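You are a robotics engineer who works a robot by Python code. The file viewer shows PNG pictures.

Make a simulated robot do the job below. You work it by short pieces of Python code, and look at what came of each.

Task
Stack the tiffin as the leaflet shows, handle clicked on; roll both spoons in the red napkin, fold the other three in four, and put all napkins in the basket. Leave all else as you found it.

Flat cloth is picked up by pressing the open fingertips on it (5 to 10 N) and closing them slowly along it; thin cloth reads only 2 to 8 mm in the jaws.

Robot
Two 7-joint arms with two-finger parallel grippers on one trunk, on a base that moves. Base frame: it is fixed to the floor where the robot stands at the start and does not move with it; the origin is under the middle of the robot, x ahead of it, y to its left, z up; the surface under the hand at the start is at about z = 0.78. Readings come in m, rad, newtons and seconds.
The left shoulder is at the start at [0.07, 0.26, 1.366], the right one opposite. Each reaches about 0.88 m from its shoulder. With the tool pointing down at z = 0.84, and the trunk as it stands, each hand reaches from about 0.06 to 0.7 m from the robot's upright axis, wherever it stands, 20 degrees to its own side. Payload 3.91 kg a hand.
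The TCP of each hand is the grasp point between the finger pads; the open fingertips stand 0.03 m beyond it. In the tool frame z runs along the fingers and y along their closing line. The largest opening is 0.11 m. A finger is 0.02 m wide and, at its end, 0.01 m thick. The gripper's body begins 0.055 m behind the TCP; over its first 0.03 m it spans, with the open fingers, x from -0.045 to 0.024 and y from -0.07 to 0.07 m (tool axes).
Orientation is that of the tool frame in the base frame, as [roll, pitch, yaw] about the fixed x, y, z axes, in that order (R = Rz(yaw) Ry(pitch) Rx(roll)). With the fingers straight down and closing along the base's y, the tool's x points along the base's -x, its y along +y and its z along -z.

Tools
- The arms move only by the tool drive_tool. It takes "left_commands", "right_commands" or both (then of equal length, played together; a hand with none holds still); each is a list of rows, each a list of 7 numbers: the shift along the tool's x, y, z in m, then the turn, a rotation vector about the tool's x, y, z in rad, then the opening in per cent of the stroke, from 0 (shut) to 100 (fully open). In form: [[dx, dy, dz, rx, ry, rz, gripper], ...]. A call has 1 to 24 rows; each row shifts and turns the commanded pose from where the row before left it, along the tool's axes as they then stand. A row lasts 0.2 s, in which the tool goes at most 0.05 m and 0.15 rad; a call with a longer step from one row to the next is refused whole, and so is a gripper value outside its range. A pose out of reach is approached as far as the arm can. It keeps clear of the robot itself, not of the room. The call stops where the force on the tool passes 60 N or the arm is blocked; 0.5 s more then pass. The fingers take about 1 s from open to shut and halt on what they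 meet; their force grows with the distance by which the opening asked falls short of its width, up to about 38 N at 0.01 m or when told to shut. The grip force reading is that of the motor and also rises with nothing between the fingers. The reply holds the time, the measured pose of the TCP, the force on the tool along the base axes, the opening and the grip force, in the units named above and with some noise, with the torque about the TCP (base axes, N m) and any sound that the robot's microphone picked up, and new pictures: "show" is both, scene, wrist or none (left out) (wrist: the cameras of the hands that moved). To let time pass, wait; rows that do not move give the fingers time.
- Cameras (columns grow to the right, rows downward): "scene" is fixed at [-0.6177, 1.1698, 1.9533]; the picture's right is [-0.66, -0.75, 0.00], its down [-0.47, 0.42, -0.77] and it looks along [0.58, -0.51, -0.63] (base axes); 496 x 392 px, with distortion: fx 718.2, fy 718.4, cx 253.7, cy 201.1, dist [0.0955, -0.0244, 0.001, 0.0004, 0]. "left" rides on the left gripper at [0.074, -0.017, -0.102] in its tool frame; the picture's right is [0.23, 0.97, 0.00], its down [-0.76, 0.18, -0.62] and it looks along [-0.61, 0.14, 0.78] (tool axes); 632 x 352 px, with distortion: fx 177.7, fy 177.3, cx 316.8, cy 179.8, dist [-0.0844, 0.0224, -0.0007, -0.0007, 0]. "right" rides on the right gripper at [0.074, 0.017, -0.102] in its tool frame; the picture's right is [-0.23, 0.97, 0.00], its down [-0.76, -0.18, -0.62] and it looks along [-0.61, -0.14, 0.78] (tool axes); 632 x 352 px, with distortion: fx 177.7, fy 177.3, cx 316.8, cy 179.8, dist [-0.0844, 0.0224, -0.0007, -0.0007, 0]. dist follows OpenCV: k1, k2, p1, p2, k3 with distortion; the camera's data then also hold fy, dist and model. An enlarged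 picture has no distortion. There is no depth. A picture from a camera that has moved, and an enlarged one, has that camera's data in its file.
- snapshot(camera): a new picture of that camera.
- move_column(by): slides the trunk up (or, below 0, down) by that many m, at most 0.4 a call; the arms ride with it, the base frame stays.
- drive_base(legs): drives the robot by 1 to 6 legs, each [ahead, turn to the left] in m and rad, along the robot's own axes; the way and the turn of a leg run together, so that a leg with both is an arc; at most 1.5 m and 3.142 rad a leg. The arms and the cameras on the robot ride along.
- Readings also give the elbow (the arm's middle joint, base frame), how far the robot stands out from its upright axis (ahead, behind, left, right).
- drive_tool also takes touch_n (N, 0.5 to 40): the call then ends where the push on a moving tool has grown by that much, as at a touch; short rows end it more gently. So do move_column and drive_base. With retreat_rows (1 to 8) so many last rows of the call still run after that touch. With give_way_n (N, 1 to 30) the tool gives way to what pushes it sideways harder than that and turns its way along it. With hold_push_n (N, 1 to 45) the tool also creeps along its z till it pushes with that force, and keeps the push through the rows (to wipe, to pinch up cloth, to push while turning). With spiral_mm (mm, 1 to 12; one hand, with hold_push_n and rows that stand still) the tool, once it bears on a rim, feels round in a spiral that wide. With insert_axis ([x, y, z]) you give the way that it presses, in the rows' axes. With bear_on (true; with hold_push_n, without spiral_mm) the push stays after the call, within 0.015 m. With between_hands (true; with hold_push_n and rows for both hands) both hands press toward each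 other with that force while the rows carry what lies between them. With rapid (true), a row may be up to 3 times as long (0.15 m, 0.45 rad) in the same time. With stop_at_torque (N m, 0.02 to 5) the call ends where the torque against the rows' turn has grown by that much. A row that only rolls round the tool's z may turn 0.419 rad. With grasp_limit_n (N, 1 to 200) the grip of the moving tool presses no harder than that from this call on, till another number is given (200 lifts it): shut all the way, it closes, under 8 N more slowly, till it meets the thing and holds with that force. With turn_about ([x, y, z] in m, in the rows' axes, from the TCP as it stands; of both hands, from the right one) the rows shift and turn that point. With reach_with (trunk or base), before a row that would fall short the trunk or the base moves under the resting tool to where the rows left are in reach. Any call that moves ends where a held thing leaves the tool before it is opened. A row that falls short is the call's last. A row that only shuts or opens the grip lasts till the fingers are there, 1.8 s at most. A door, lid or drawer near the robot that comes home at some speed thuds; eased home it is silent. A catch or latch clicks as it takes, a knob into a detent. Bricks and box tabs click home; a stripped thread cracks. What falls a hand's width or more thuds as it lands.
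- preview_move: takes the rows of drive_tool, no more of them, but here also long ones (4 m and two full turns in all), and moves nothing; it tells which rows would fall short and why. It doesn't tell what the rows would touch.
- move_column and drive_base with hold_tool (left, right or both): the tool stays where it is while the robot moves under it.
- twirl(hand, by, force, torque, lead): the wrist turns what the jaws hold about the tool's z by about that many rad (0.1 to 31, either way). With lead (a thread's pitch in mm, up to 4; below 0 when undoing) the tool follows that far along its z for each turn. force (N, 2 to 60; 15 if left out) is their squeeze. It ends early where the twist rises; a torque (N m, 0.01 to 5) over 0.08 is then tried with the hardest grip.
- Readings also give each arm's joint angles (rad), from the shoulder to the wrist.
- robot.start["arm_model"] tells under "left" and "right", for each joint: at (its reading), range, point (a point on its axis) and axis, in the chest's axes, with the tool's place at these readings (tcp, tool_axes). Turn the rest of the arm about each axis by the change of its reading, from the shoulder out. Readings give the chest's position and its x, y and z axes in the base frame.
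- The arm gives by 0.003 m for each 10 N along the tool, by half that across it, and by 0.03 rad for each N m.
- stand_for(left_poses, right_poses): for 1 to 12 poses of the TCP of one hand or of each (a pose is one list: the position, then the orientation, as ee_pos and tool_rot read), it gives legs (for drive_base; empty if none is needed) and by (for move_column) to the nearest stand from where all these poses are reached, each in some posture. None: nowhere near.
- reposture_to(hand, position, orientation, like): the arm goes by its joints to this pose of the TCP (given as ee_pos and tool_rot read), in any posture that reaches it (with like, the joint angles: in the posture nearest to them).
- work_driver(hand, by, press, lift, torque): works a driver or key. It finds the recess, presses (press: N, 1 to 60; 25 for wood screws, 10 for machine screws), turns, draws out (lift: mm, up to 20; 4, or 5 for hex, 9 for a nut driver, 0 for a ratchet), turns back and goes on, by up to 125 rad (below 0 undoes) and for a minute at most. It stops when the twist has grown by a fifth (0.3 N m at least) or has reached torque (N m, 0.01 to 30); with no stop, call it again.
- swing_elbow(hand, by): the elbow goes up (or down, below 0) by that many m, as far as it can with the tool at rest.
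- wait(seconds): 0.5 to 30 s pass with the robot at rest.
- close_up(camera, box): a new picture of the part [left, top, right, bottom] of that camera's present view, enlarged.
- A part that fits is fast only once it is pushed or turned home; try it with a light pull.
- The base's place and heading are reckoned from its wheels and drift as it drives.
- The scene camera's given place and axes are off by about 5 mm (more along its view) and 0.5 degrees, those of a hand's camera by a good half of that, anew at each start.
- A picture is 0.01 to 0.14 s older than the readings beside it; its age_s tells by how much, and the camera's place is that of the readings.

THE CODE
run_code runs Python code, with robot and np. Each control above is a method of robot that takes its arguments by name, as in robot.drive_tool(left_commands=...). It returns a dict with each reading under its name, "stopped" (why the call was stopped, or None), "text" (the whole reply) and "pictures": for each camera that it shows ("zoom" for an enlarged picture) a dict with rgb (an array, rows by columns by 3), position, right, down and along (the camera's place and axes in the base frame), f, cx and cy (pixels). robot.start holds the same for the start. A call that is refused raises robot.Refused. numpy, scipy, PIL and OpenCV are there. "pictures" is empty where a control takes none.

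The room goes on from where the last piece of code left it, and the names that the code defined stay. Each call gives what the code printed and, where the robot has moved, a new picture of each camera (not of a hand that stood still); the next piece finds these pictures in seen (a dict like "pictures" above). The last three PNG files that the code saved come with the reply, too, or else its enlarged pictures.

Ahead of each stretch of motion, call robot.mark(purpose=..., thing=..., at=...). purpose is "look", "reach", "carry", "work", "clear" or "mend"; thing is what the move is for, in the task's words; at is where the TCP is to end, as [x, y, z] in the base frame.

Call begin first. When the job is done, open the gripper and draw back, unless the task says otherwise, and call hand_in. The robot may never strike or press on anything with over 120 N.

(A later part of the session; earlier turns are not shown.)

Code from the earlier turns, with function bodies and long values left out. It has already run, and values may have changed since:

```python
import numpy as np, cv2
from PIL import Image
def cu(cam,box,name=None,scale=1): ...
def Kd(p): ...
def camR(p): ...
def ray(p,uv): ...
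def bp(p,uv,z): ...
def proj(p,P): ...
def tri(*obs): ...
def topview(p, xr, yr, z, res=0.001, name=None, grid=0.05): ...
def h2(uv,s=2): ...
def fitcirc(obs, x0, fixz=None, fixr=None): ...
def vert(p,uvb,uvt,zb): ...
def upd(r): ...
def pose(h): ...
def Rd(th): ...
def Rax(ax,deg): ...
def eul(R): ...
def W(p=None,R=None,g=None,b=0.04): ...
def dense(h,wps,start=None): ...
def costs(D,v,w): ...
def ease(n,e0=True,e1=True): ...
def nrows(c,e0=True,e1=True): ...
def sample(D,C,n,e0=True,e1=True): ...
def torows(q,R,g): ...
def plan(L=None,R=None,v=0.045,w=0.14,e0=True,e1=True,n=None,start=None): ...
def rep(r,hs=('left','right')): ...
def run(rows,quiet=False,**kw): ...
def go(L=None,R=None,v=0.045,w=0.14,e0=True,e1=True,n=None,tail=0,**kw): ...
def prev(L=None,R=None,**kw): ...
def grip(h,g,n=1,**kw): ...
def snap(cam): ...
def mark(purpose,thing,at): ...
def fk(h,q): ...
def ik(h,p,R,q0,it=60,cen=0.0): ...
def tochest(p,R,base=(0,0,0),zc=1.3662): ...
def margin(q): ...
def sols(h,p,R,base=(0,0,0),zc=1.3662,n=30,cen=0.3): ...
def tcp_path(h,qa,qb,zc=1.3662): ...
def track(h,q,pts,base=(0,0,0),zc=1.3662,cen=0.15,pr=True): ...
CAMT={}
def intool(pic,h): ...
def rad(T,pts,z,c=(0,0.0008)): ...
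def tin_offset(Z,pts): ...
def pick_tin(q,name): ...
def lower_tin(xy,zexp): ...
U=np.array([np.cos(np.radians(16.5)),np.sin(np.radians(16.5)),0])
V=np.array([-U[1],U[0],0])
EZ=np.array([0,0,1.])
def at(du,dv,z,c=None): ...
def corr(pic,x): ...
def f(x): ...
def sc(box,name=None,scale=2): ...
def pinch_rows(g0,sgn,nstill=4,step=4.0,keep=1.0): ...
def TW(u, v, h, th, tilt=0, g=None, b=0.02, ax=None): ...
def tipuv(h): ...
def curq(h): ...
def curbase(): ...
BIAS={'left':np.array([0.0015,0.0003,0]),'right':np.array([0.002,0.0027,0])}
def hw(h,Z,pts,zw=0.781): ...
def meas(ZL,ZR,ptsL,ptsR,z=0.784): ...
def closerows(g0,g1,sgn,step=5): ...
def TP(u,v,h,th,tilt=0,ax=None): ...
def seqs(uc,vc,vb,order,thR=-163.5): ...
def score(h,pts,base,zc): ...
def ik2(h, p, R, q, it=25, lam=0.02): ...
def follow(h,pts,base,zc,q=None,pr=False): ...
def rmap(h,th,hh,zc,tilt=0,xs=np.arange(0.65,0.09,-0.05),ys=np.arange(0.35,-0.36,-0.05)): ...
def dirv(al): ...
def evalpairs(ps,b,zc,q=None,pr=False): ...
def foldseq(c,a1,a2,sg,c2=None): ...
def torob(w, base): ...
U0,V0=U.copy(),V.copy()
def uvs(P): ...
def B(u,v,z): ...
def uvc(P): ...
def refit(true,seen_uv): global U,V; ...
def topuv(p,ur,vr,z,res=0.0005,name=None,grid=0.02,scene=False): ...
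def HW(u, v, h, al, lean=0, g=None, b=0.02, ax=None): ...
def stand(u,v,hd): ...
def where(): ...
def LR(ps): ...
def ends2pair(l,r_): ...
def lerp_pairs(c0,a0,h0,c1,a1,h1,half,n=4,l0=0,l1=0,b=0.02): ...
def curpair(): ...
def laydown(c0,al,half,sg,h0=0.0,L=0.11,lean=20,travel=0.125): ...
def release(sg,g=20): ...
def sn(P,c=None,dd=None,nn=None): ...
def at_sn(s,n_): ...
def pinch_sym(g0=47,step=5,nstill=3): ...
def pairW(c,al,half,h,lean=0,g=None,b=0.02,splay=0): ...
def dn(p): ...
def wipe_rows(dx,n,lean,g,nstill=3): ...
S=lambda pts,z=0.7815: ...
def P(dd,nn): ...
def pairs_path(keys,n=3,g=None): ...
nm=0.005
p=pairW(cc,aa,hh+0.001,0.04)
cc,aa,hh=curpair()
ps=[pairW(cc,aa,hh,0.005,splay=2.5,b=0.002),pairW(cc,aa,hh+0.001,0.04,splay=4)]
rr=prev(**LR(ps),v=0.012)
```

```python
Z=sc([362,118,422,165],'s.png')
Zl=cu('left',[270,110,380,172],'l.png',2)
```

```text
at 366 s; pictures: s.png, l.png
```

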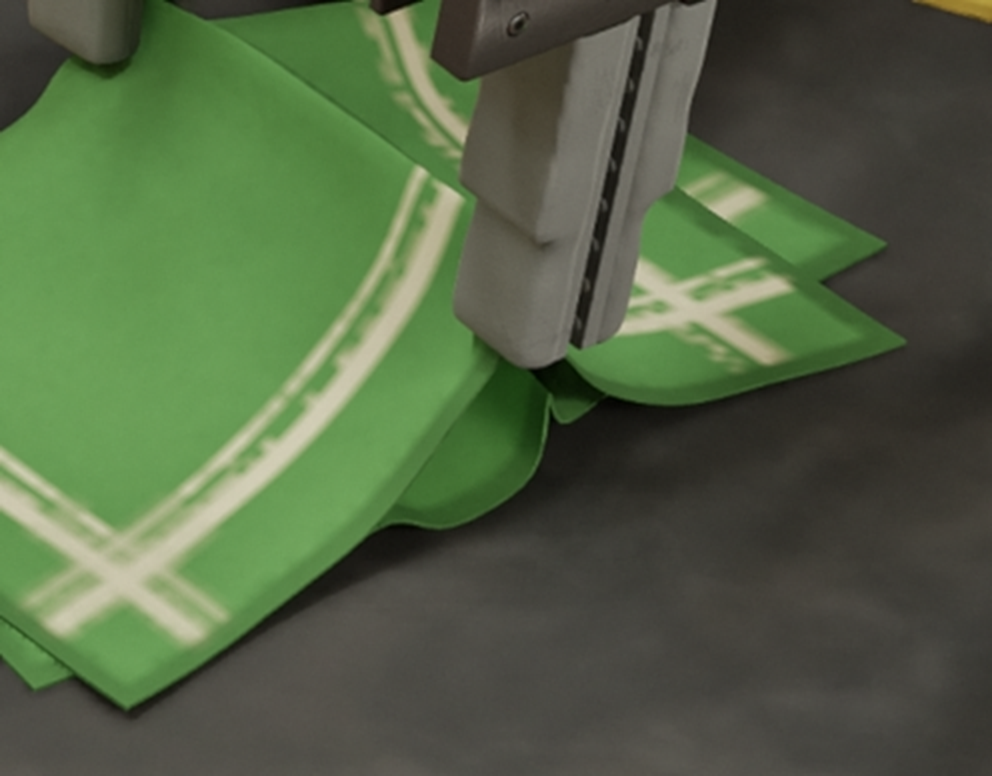

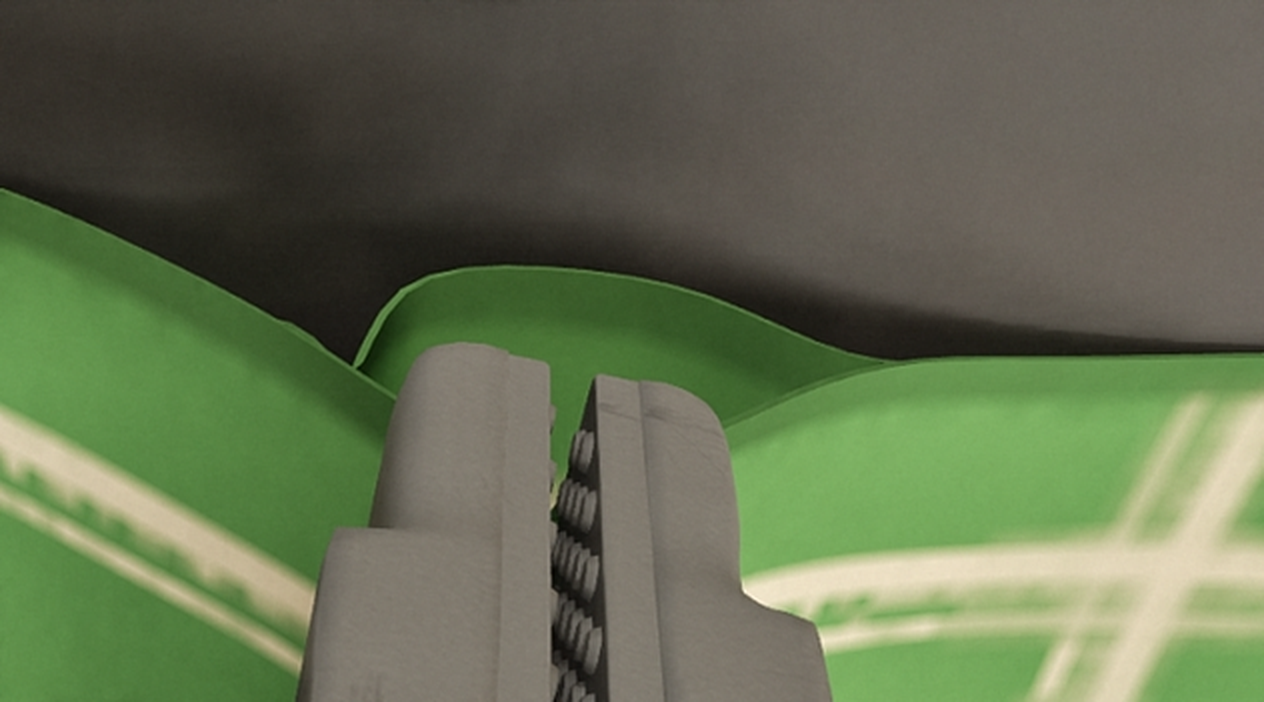

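```python
def rays_h(h,Z,pts):
    p,R=pose(h); T=intool(Z,h); v=ray(T,h2(pts))@R.T; o=p+R@(CAMT[h][0]-BIAS[h])
    return uvc(o)[0], v@np.array([U,V,EZ]).T
def rays_s(Z,pts):
    M=np.array([U0,V0,EZ]); return M@np.array(Z['position']), ray(Z,h2(pts))@M.T
def meet(o1,v1,o2,v2):
    w=o1-o2; b=v1@v2; dd=v1@w; e=v2@w; s=(b*e-dd)/(1-b*b); t=(e-b*dd)/(1-b*b)
    A=o1+s*v1; Bq=o2+t*v2; return (A+Bq)/2, np.dot(A-Bq,np.cross(v1,v2))/np.linalg.norm(np.cross(v1,v2))
def dens(pts,n=12):
    pts=np.array(pts,float); return np.vstack([np.linspace(a,b,n,endpoint=False) for a,b in zip(pts[:-1],pts[1:])]+[pts[-1:]])
def curve3d(r1,r2):
    o1,V1=r1; o2,V2=r2; out=[]
    for v1 in V1:
        res=[meet(o1,v1,o2,v2) for v2 in V2]; e=np.array([x[1] for x in res]); i=np.argmin(abs(e))
        out.append(np.r_[res[i][0],e[i]])
    return np.array(out)
C=curve3d(rays_s(Z,[(385,525),(440,529),(490,510),(530,475),(548,430),(550,400)]),rays_h('left',Zl,dens([(880,360),(790,330),(700,290),(600,270),(500,265),(410,285),(375,320),(355,368)])))
print(np.c_[dn(C),C[:,2]-0.78,C[:,3]].round(4))
print(dn(tipuv('left')),dn(tipuv('right')))
print('corners',S([(128,710),(35,690),(906,343),(887,244)]))
o,vv=rays_h('left',Zl,[(880,360),(790,330),(700,290),(600,270),(500,265),(410,285),(375,320),(355,368)])
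for z in (0.782,0.795,0.805): print(z,dn(o+vv*((z-o[2])/vv[:,2])[:,None]).tolist())
```

```text
[[ 0.0419  0.0598  0.0103  0.0003]
 [ 0.0426  0.0457  0.0039 -0.0001]
 [ 0.0426  0.0342  0.0036 -0.    ]
 [ 0.0407  0.0277  0.0096  0.    ]
 [ 0.0302  0.0361  0.0281  0.0001]
 [ 0.0514  0.0143  0.0142 -0.    ]]
[[0.0429 0.0295]] [[0.1559 0.0293]]
corners [[ 0.033   0.1239]
 [ 0.0461  0.1334]
 [ 0.044  -0.0652]
 [ 0.0694 -0.0844]]
0.782 [[0.0461, 0.0623], [0.0451, 0.0531], [0.0432, 0.0438], [0.0434, 0.0344], [0.0451, 0.0255], [0.049, 0.0179], [0.0533, 0.0154], [0.0587, 0.0145]]
0.795 [[0.0393, 0.0583], [0.0384, 0.0498], [0.0367, 0.0413], [0.0369, 0.0327], [0.0384, 0.0244], [0.042, 0.0174], [0.046, 0.0151], [0.051, 0.0143]]
0.805 [[0.0341, 0.0552], [0.0333, 0.0473], [0.0316, 0.0394], [0.0319, 0.0313], [0.0333, 0.0236], [0.0367, 0.0171], [0.0404, 0.0149], [0.045, 0.0141]]
at 366 s; pictures: none, as the robot has not moved
```

```python
def SW(dd,nn,h,hand,splay,g=None,b=0.004,al=65):
    i=0 if hand=='left' else 1
    return pairW(P(dd,nn),al,0.0,h,0,g,b,splay)[i]
Ls=[SW(0.044,0.018,0.026,'left',4,0,0.002),SW(0.047,0.015,0.020,'left',4,35,0.003),SW(0.052,0.015,0.0035,'left',3,35)]
Rs=[SW(0.156,0.027,0.034,'right',6,0,0.002),SW(0.157,0.027,0.032,'right',7,0,0.002),SW(0.157,0.027,0.030,'right',7,0)]
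rr=prev(L=Ls,R=Rs,v=0.008)
rows=plan(Ls,Rs,0.008,0.14,True,True,None); print(np.round(rows['left'],4))
```

```text
8 rows; every row is in reach
[[-0.     -0.002   0.0023  0.0003  0.      0.0005  0.    ]
 [-0.     -0.0037  0.0044  0.0006  0.0001  0.0009  0.    ]
 [-0.     -0.0044  0.0052  0.0007  0.0001  0.001   0.    ]
 [-0.0017 -0.0033  0.0056  0.0002  0.      0.0003 22.2427]
 [-0.002  -0.0011  0.0063  0.      0.0042  0.     35.    ]
 [-0.0017  0.      0.0065 -0.      0.0068 -0.     35.    ]
 [-0.0012  0.      0.0042  0.      0.0044  0.     35.    ]
 [-0.0005  0.      0.002   0.      0.002  -0.     35.    ]]
at 366 s; pictures: scene
```

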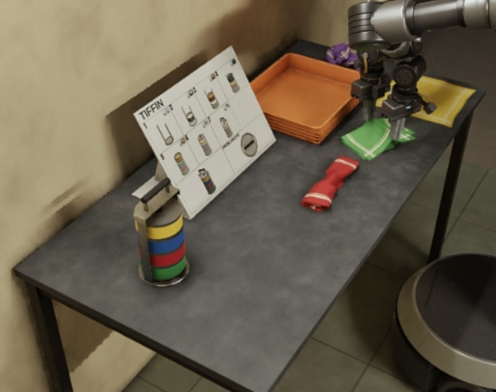

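```python
rows['left'][2][6]=20; rows['left'][3][6]=35
mark('mend','green napkin',Ls[-1]['p'])
r=run(rows)
print(dn(tipuv('left')),dn(tipuv('right')),tipuv('left'),tipuv('right'))
Z=sc([340,105,430,172],'s.png')
Zl=cu('left',[230,90,410,192],'l.png',2)
Zr=cu('right',[200,80,440,215],'r.png',2)
```

```text
t 368.1 stopped: None
  left [ 0.3689 -0.2747  0.8134] th 172.8 zax [ 0.055 -0.011 -0.998] F [-0.3, 0.5, 0.0] M [-0.06, -0.06, -0.01] w 0.0385 gf 0.1 q [1.145, 0.002, -2.11, 1.569, -0.993, -0.469, 2.538] el [0.316, -0.069, 1.195]
  right [ 0.4803 -0.2764  0.8394] th -7.1 zax [-0.121  0.013 -0.993] F [0.0, -0.2, -0.3] M [0.03, 0.0, -0.01] w 0.0018 gf 15.5 q [1.26, -0.023, -2.094, 1.225, -0.953, -0.012, 0.302] el [0.534, -0.473, 1.236]
  TEXT: left joints allow a turn about the tool's z of: [5.76, -0.698] | right joints allow a turn about the tool's z of: [2.443, -3.142] | stops so far: 1
[[0.0523 0.0144]] [[0.1578 0.0267]] [ 0.2954 -0.3728  0.0034] [ 0.3961 -0.4063  0.0296]
at 368 s; pictures: scene, right, left, s.png, l.png, r.png
```

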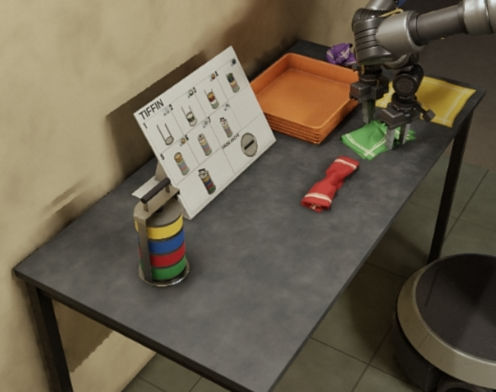

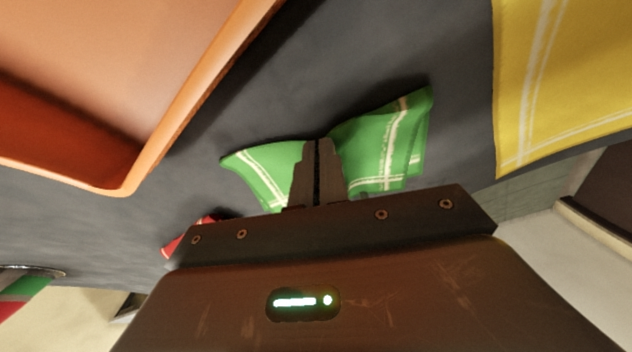

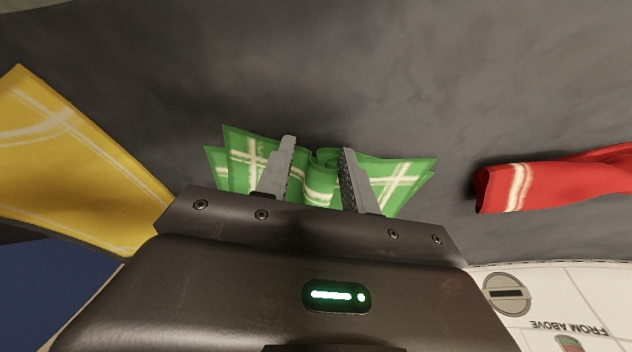

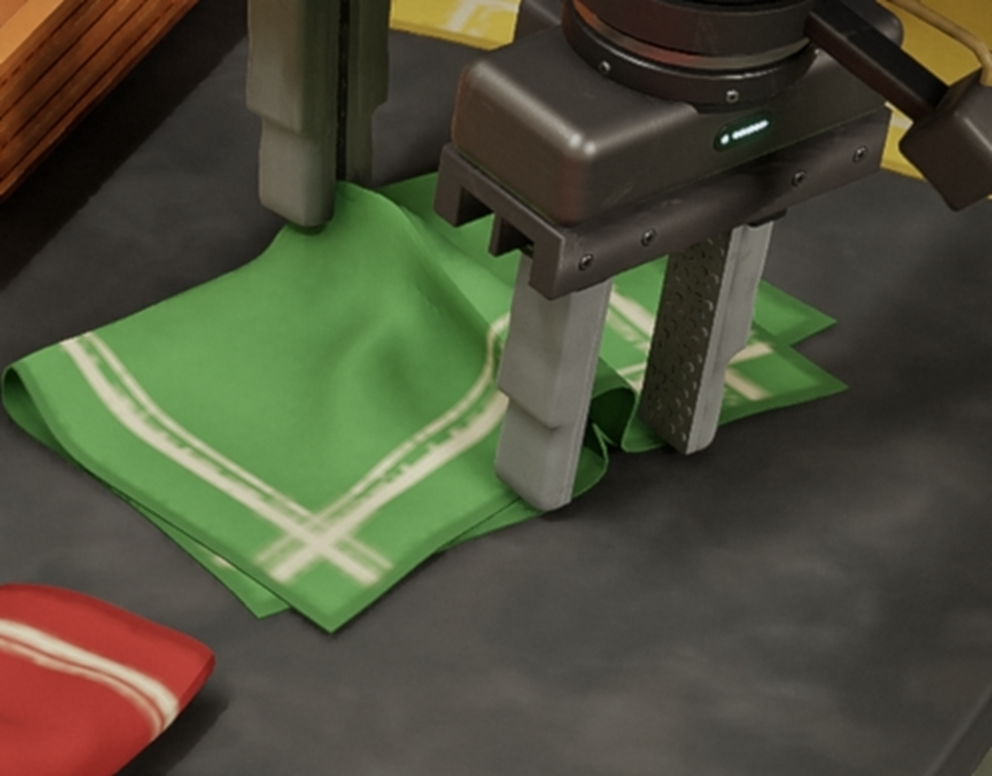

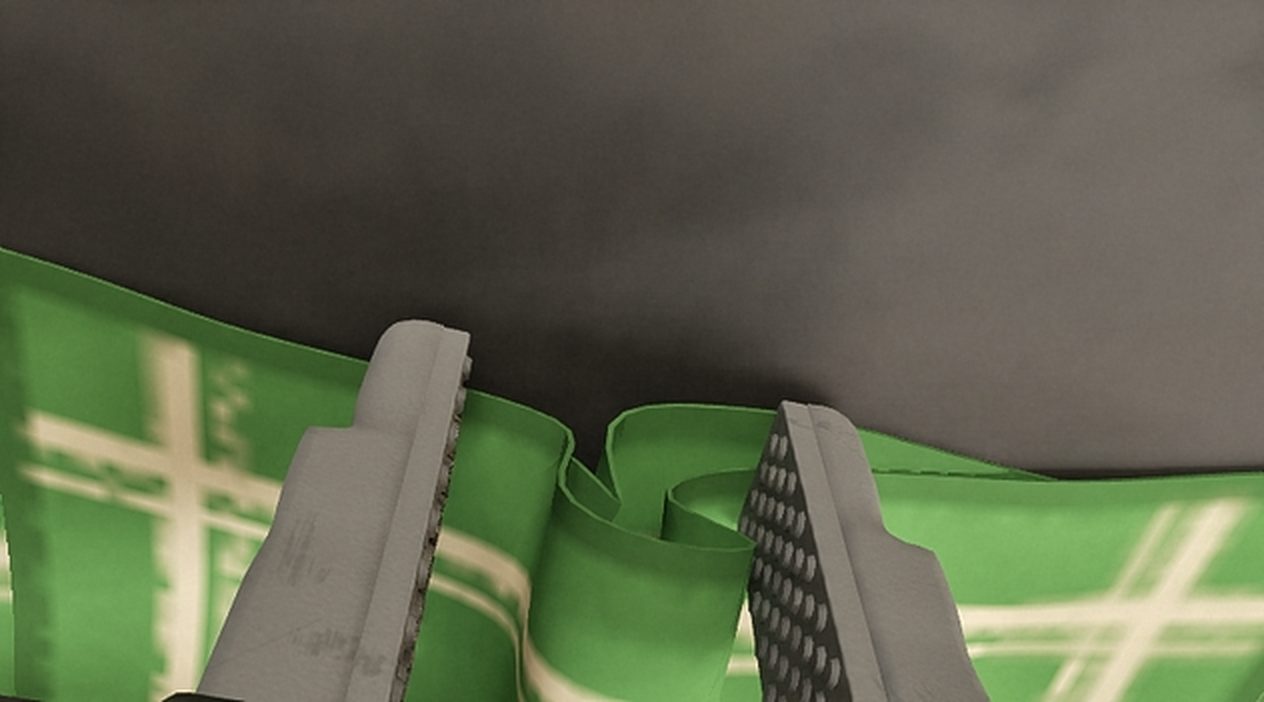

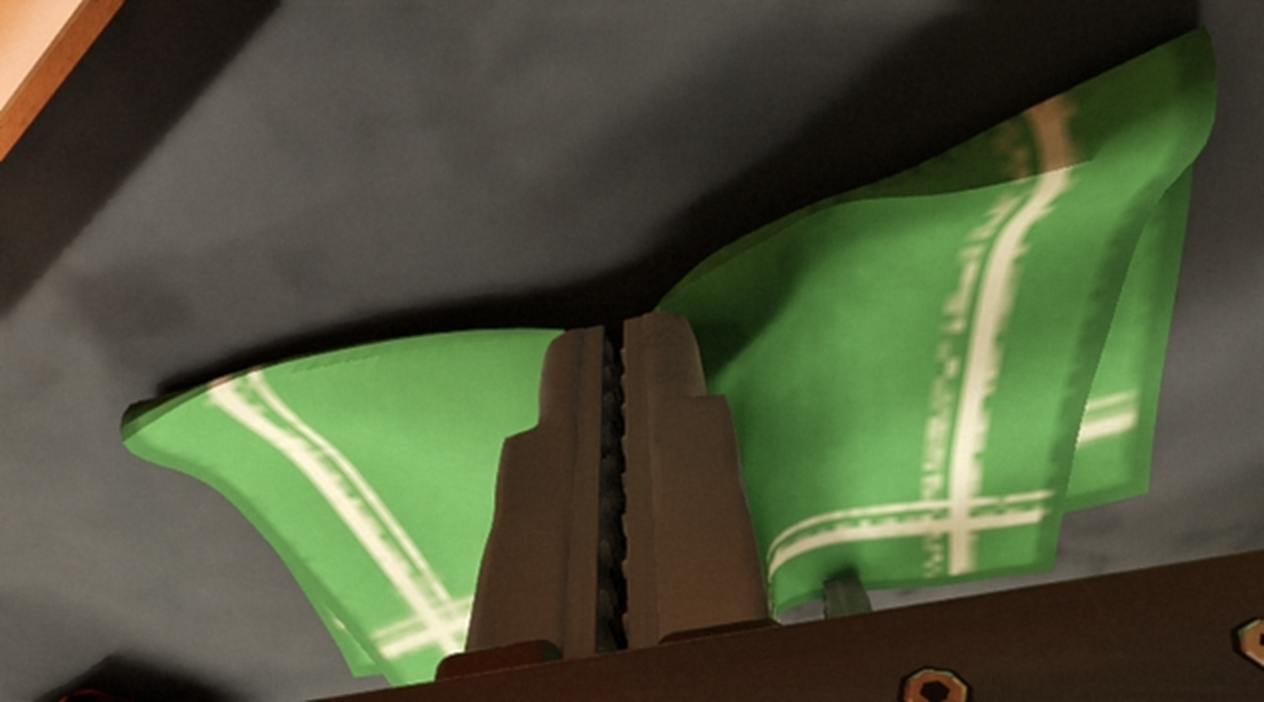

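```python
o,vv=rays_h('left',Zl,[(700,405),(612,420),(606,460),(617,505),(570,458),(480,392),(565,425),(560,480),(620,535),(745,548),(668,492),(750,468)])
for z in (0.783,0.795,0.808): print(z,dn(o+vv*((z-o[2])/vv[:,2])[:,None]).tolist())
Z=sc([378,130,414,158],'s.png')
```

```text
0.783 [[0.0453, 0.0242], [0.0501, 0.0141], [0.0561, 0.0147], [0.0628, 0.0177], [0.0569, 0.0101], [0.05, -0.0028], [0.0522, 0.0084], [0.0606, 0.0095], [0.0676, 0.0193], [0.0656, 0.0365], [0.0591, 0.0238], [0.0528, 0.0332]]
0.795 [[0.0385, 0.0218], [0.0428, 0.0125], [0.0483, 0.0131], [0.0543, 0.0159], [0.049, 0.0089], [0.0427, -0.0028], [0.0447, 0.0074], [0.0523, 0.0084], [0.0586, 0.0173], [0.0569, 0.0329], [0.0509, 0.0214], [0.0453, 0.0299]]
0.808 [[0.0311, 0.0191], [0.0349, 0.0109], [0.0397, 0.0114], [0.0451, 0.0138], [0.0404, 0.0077], [0.0349, -0.0027], [0.0366, 0.0064], [0.0434, 0.0072], [0.0489, 0.0151], [0.0474, 0.029], [0.0421, 0.0187], [0.0371, 0.0263]]
at 368 s; pictures: s.png
```

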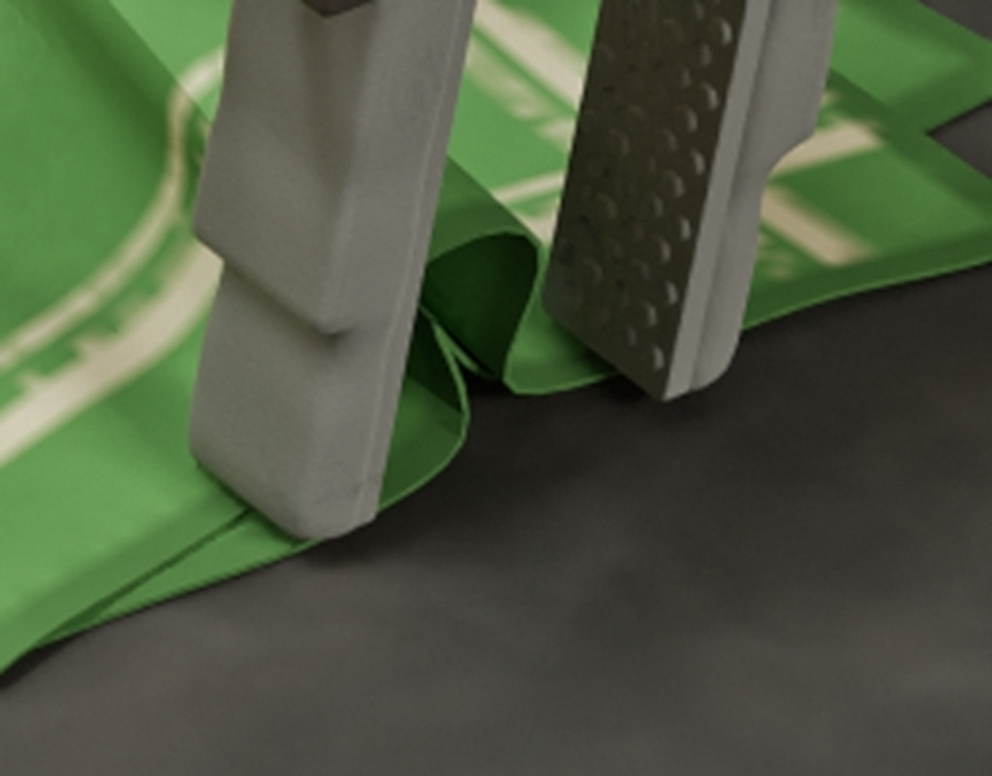

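```python
Ls=[SW(0.055,0.0145,0.006,'left',3,35,0.001),SW(0.060,0.0145,0.0055,'left',3,35,0.001),SW(0.060,0.0145,0.0025,'left',3,35)]
Rs=[SW(0.158,0.027,0.030,'right',9,0,0.001),SW(0.158,0.027,0.030,'right',10,0,0.001),SW(0.158,0.027,0.030,'right',10,0)]
rr=prev(L=Ls,R=Rs,v=0.006)
rr2=prev(L=Ls+[SW(0.060,0.033,0.002,'left',3,0)],R=Rs+[Rs[-1]],v=0.006)
if 'fall short' not in rr['text']+rr2['text']:
    mark('mend','green napkin',B(*P(0.06,0.033),0.812))
    r=go(L=Ls,R=Rs,v=0.006,quiet=True)
    if not r['stopped']:
        r=run({'left':pinch_rows(35,+1,2)},hold_push_n=4)
    print(dn(tipuv('left')),dn(tipuv('right')),tipuv('left'),tipuv('right'))
    Z=sc([350,112,420,166],'s.png')
    Zl=cu('left',[230,90,410,192],'l.png',2)
```

```text
2 rows; every row is in reach
7 rows; every row is in reach
t 372.4 stopped: None
  left [ 0.3793 -0.2578  0.8119] th 172.6 zax [ 0.051 -0.008 -0.999] F [-0.6, 0.3, 3.6] M [-0.04, -0.07, -0.01] w 0.0029 gf 19.9 q [1.154, 0.03, -2.103, 1.538, -0.977, -0.44, 2.477] el [0.313, -0.0591, 1.198]
  TEXT: left joints allow a turn about the tool's z of: [5.76, -0.873] | stops so far: 1
[[0.0604 0.0326]] [[0.1574 0.027 ]] [ 0.3103 -0.3598  0.0019] [ 0.3959 -0.4059  0.0307]
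at 372 s; pictures: scene, right, left, s.png, l.png
```

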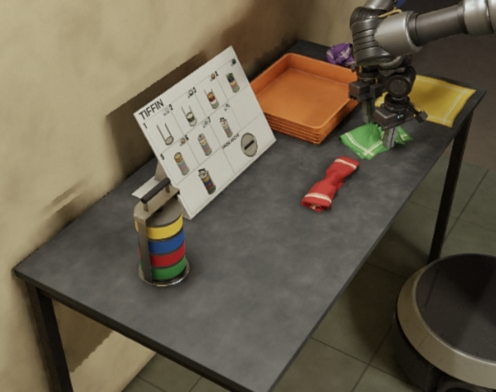

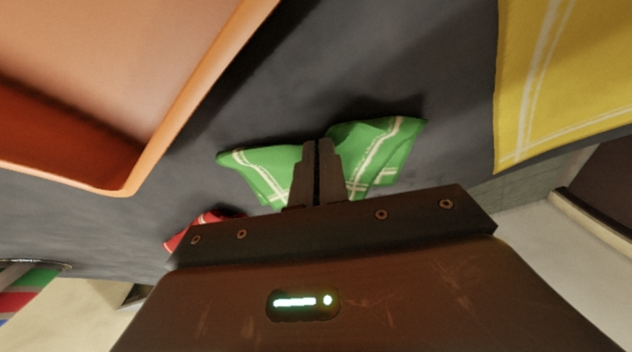

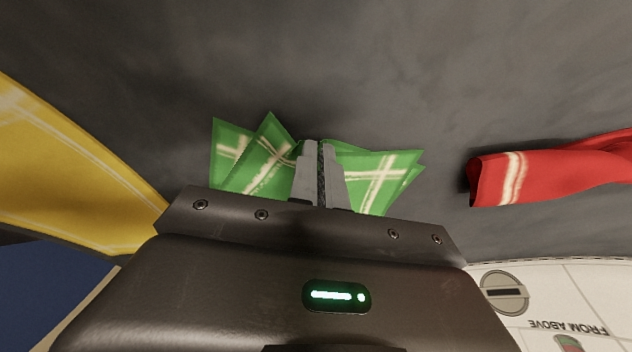

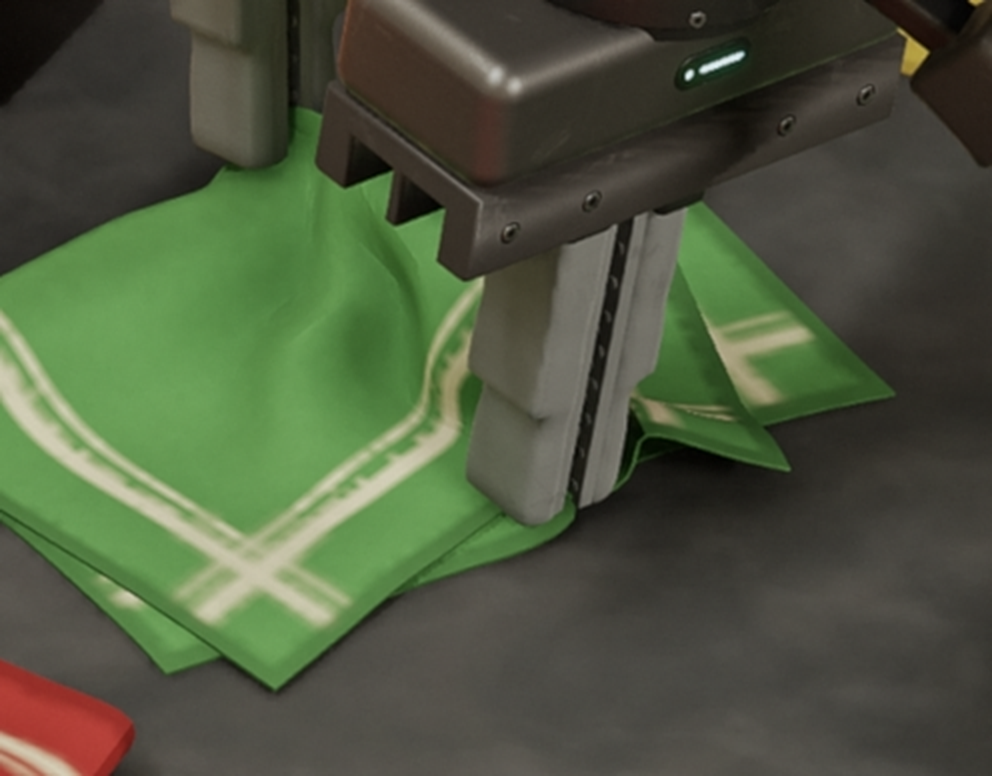

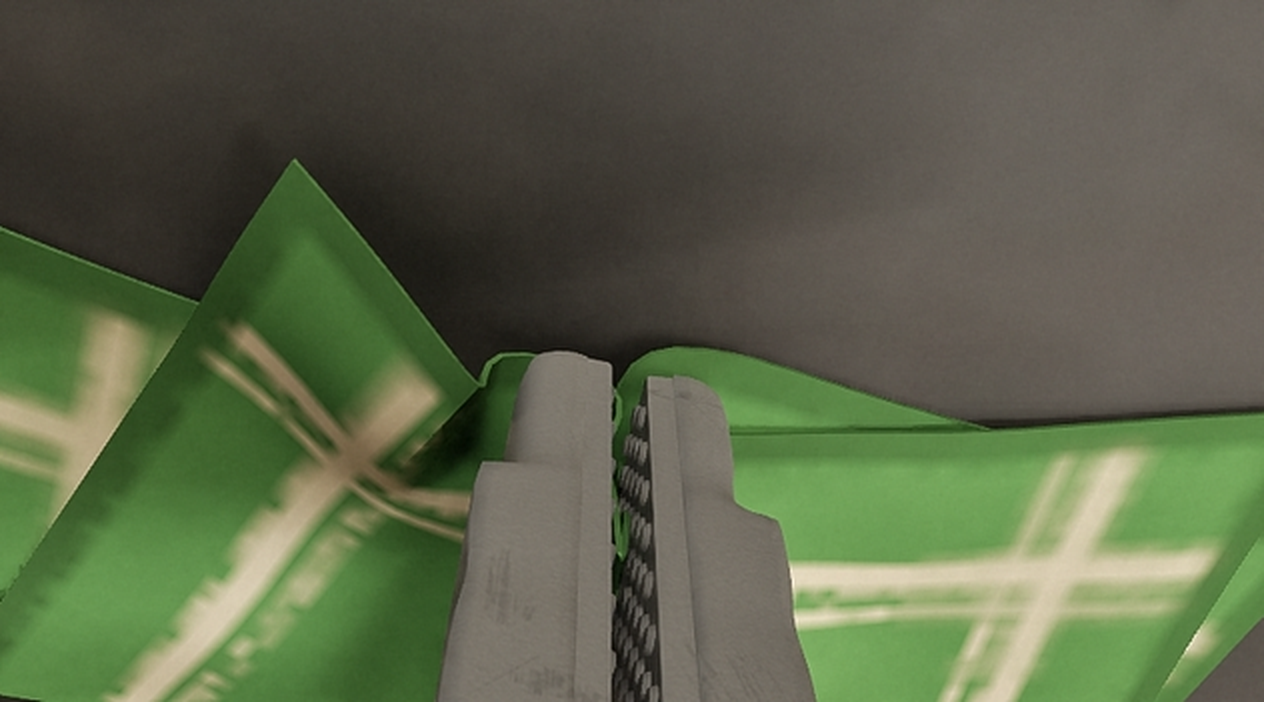

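```python
Ls=[SW(0.058,0.032,0.045,'left',5,0,0.01),SW(0.060,0.045,0.105,'left',6,0)]
Rs=[SW(0.158,0.030,0.070,'right',8,0,0.01),SW(0.160,0.045,0.125,'right',6,0)]
rr=prev(L=Ls,R=Rs,v=0.02)
if 'fall short' not in rr['text']:
    mark('work','green napkin',Ls[-1]['p'])
    r=go(L=Ls,R=Rs,v=0.02)
    Z=sc([320,85,430,170],'s.png')
    Zl=cu('left',[200,80,440,215],'l.png',2)
    Zr=cu('right',[200,80,440,215],'r.png',2)
```

```text
7 rows; every row is in reach
t 374.3 stopped: None
  left [ 0.3789 -0.2452  0.9137] th 172.8 zax [ 0.105 -0.008 -0.994] F [0.0, 0.2, 0.0] M [-0.02, -0.04, -0.02] w 0.0029 gf 19.8 q [1.335, 0.098, -2.002, 1.868, -1.159, -0.452, 2.724] el [0.325, -0.025, 1.265]
  right [ 0.4858 -0.2588  0.9344] th -7.3 zax [-0.111  0.016 -0.994] F [0.0, -0.4, -0.6] M [0.06, 0.03, -0.02] w 0.0018 gf 15.2 q [1.424, 0.003, -1.979, 1.401, -1.098, 0.023, 0.426] el [0.553, -0.472, 1.299]
  TEXT: left joints allow a turn about the tool's z of: [5.934, -0.349] | right joints allow a turn about the tool's z of: [2.618, -2.967] | stops so far: 1
at 375 s; pictures: scene, right, left, s.png, l.png, r.png
```

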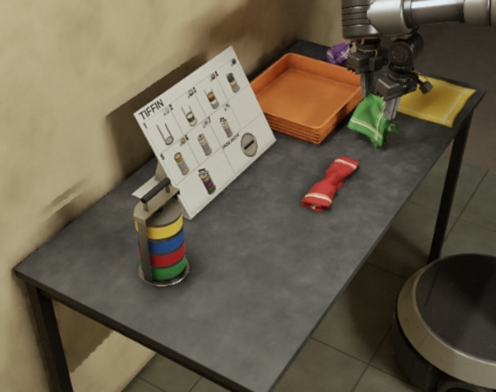

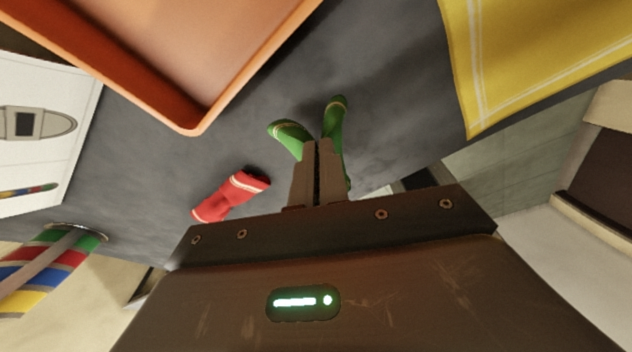

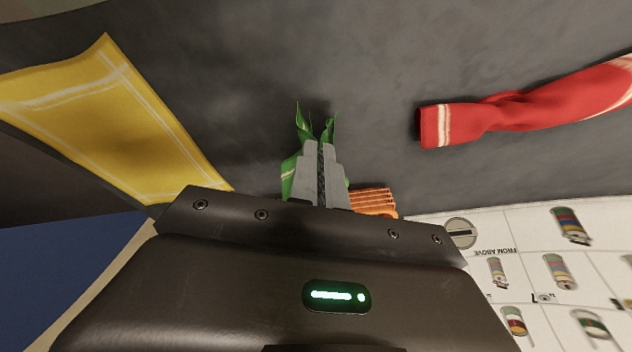

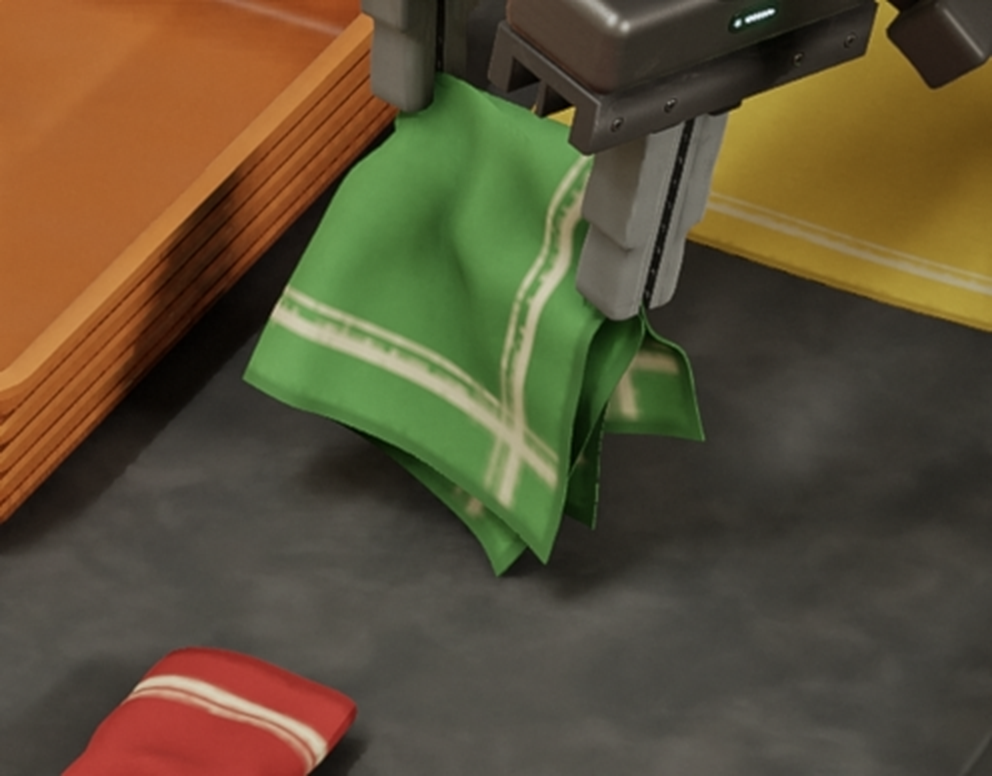

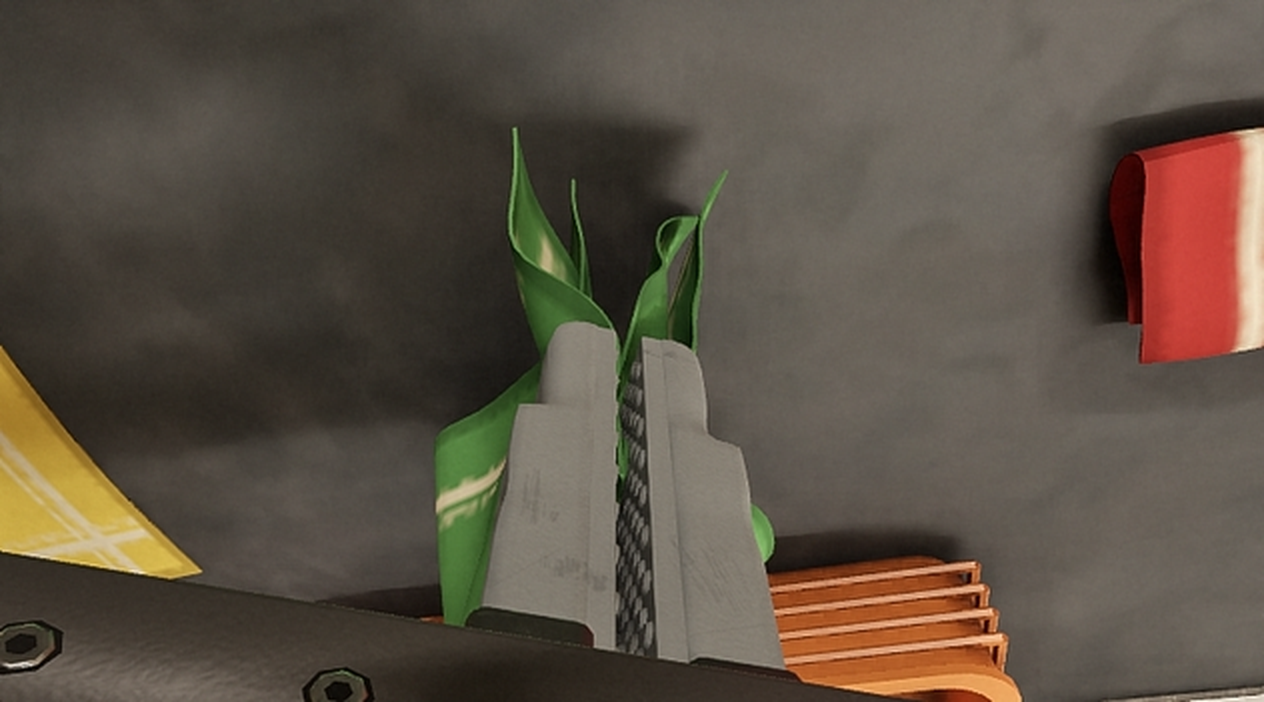

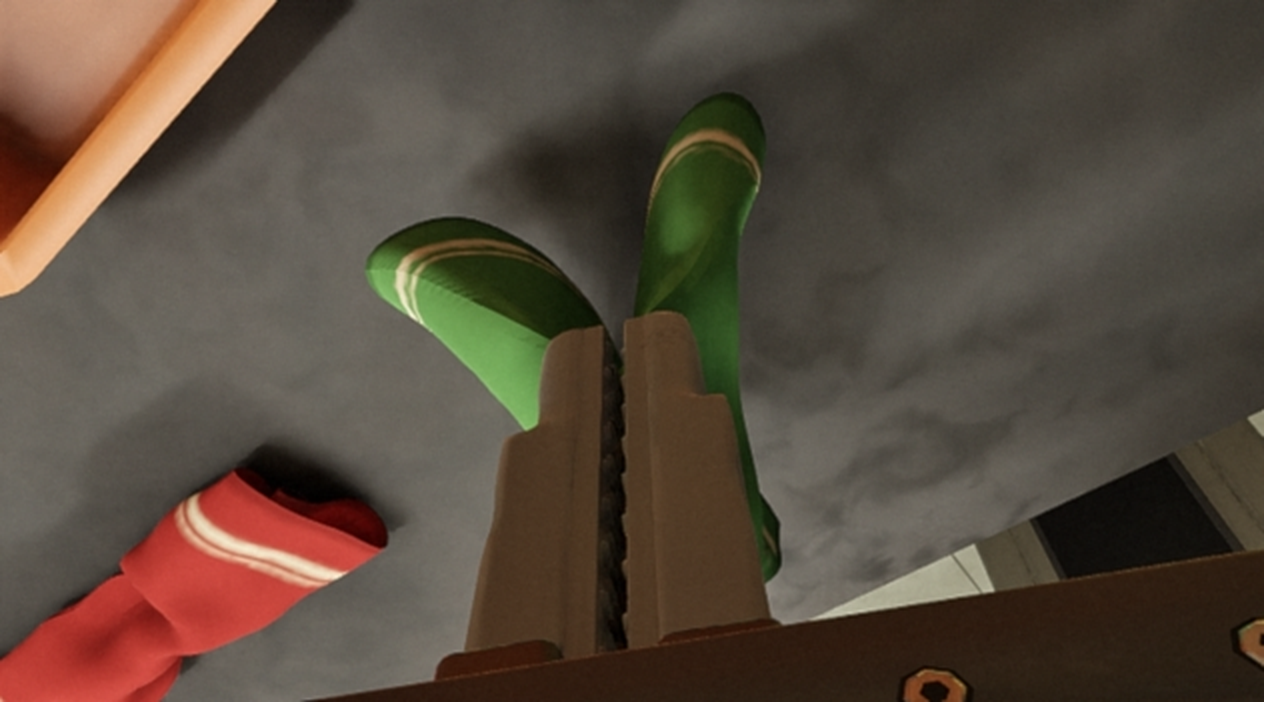

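```python
os_,vs_=rays_s(Z,[(546,563),(500,575),(594,529),(703,440)])
ol,vl=rays_h('left',Zl,[(727,171),(697,217),(574,180),(515,127)])
tl=tipuv('left')
for a,b in zip(vs_,vl):
    X,e=meet(os_,a,ol,b); print(dn(X),round(X[2]-0.78,4),round(e,4),'dist to left tip',np.linalg.norm(X-[tl[0],tl[1],tl[2]+0.78]).round(4))
print(dn(tl),tl[2])
orr,vr=rays_h('right',Zr,[(368,268)]); o2,v2=rays_s(Z,[(245,378)]); X,e=meet(o2,v2[0],orr,vr[0]); print(dn(X),X[2]-0.78,e, dn(tipuv('right')),tipuv('right')[2])
```

```text
[[0.0528 0.0694]] 0.0179 0.0001 dist to left tip 0.0896
[[0.0727 0.0687]] 0.0016 0.0001 dist to left tip 0.1057
[[0.0678 0.0345]] 0.0091 0.0009 dist to left tip 0.0957
[[0.0415 0.0199]] 0.0524 0.0005 dist to left tip 0.0603
[[0.06   0.0452]] 0.10386568969903587
[[0.1545 0.1112]] 0.04581756755343169 -0.00031739583946762675 [[0.1613 0.045 ]] 0.12458800120208924
at 375 s; pictures: none, as the robot has not moved
```

```python
Zs=sc([240,40,380,150],'s.png')
Zr=snap('right'); Image.fromarray(Zr['rgb']).resize((1264,704),Image.LANCZOS).save('r.png')
topuv(Zs,(0.42,0.84),(-0.68,-0.20),0.84,0.0005,'t.png',0.02,scene=True);
```

```text
at 375 s; pictures: s.png, r.png, t.png
```

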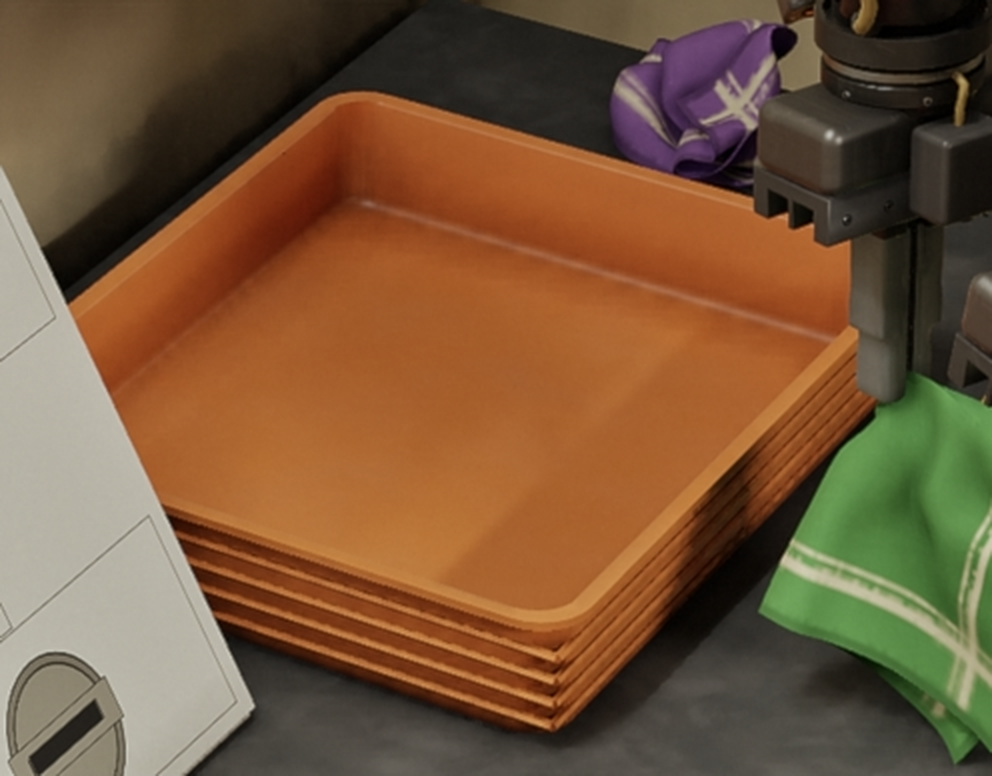

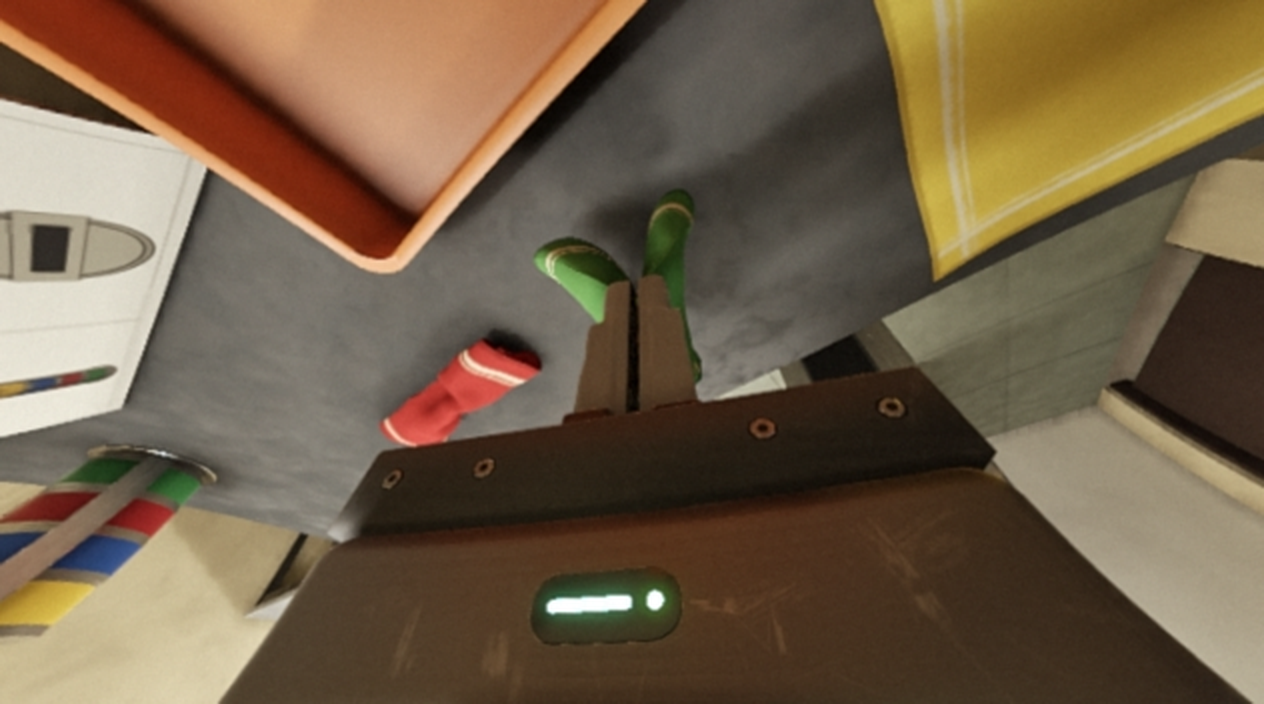

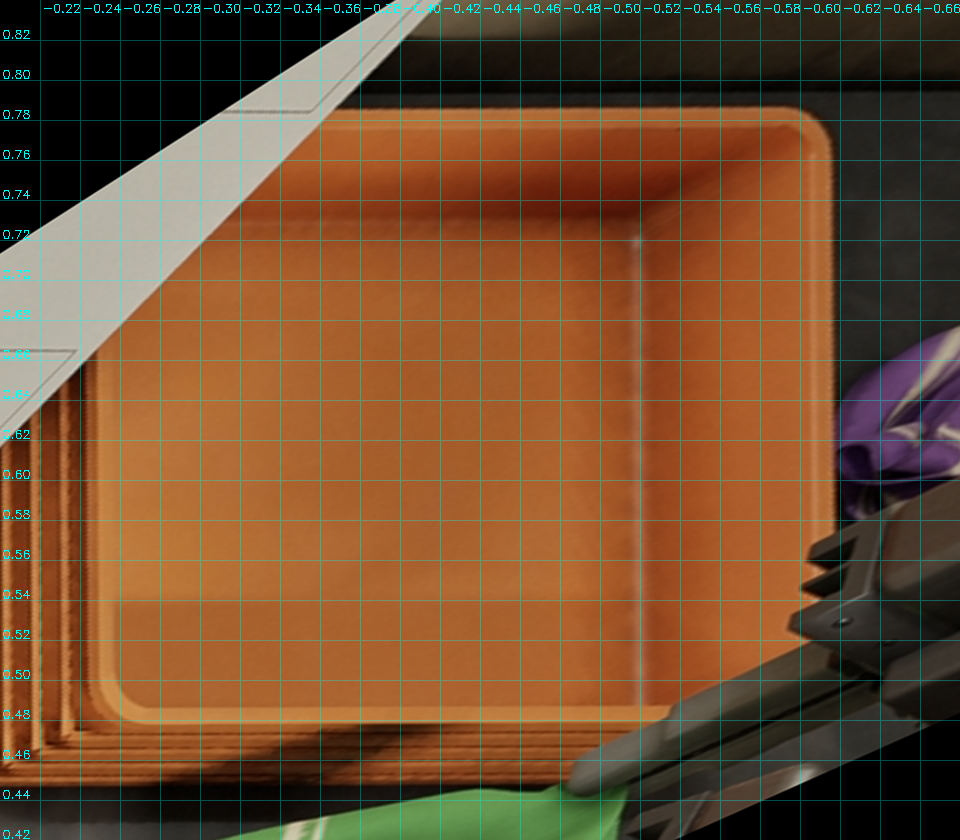

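```python
def pr2(c,al,half,hl,hr,lean=0,splay=6,g=None,b=0.02):
    return (pairW(c,al,half,hl,lean,g,b,splay)[0],pairW(c,al,half,hr,lean,g,b,splay)[1])
cc,aa,hh=curpair(); print(cc,aa,hh)
HG=0.053
turn=[pr2(cc*(1-s)+np.array([0.345,-0.362])*s,aa*(1-s),HG,hl,hl+0.018) for s,hl in ((0.25,0.118),(0.5,0.122),(0.75,0.118),(1,0.106))]
rr=prev(**LR(turn),v=0.035)
fut=stand(-0.063+0.16*np.cos(np.radians(8.44)),-0.451+0.16*np.sin(np.radians(8.44)),8.44)
for ln in (15,25,35):
    lay=[pr2((0.56,-0.34),0,HG,0.04,0.052,ln*0.4),pr2((0.60,-0.34),0,HG,0.026,0.032,ln*0.8),pr2((0.63,-0.34),0,HG,0.02,0.022,ln),pr2((0.68,-0.34),0,HG,0.02,0.022,8)]
    cb,zc=curbase()
    q={h:curq(h) for h in ('left','right')}
    for i,h in enumerate(('left','right')): _,q[h]=follow(h,[(p[i]['p'],p[i]['R']) for p in turn],cb,zc,q[h])
    print(ln,evalpairs(lay,fut,zc,q).tolist(),evalpairs(lay,fut,zc-0.07,q).tolist())
    rr=prev(**LR(turn+[tuple(torob(w,fut) for w in p) for p in lay]),v=0.035)
```

```text
[ 0.3612 -0.3697] 64.85845452327713 0.050632374722913286
10 rows; every row is in reach
15 [[0.45, 0.32, -0.14, -0.27], [0.47, 0.39, 0.21, 0.09]] [[0.45, 0.41, 0.24, 0.16], [0.46, 0.45, 0.36, 0.32]]
16 rows; left hand would fall short: row 14, 15, 16 (row 14: joint 3 at its end (1 is at the shoulder); short by 0.013 m and 0.0 rad; another posture of the arm reaches the last pose; with reach_with the robot looks for a place from which the rows are in reach)
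25 [[0.45, -0.06, -0.74, -0.31], [0.46, 0.26, -0.26, 0.09]] [[0.45, 0.27, -0.4, 0.16], [0.45, 0.38, 0.12, 0.32]]
17 rows; left hand would fall short: row 13, 14 (row 13: joint 3 at its end (1 is at the shoulder); short by 0.007 m and 0.017 rad; another posture of the arm reaches the last pose; with reach_with the robot looks for a place from which the rows are in reach)
right hand would fall short: row 14 (row 14: the arm would meet the other arm; short by 0.026 m and 0.035 rad; another posture of the arm reaches the last pose; with reach_with the robot looks for a place from which the rows are in reach)
35 [[0.42, -0.62, -1.29, -0.27], [0.44, -0.08, -1.02, 0.09]] [[0.45, -0.2, -0.97, 0.16], [0.45, 0.26, -0.47, 0.32]]
19 rows; left hand would fall short: row 13, 14, 15 (row 13: joint 3 at its end (1 is at the shoulder); short by 0.007 m and 0.035 rad; another posture of the arm reaches the last pose; with reach_with the robot looks for a place from which the rows are in reach)
right hand would fall short: row 14 (row 14: the arm would meet the other arm; short by 0.028 m and 0.105 rad; another posture of the arm reaches the last pose; with reach_with the robot looks for a place from which the rows are in reach)
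at 375 s; pictures: scene
```

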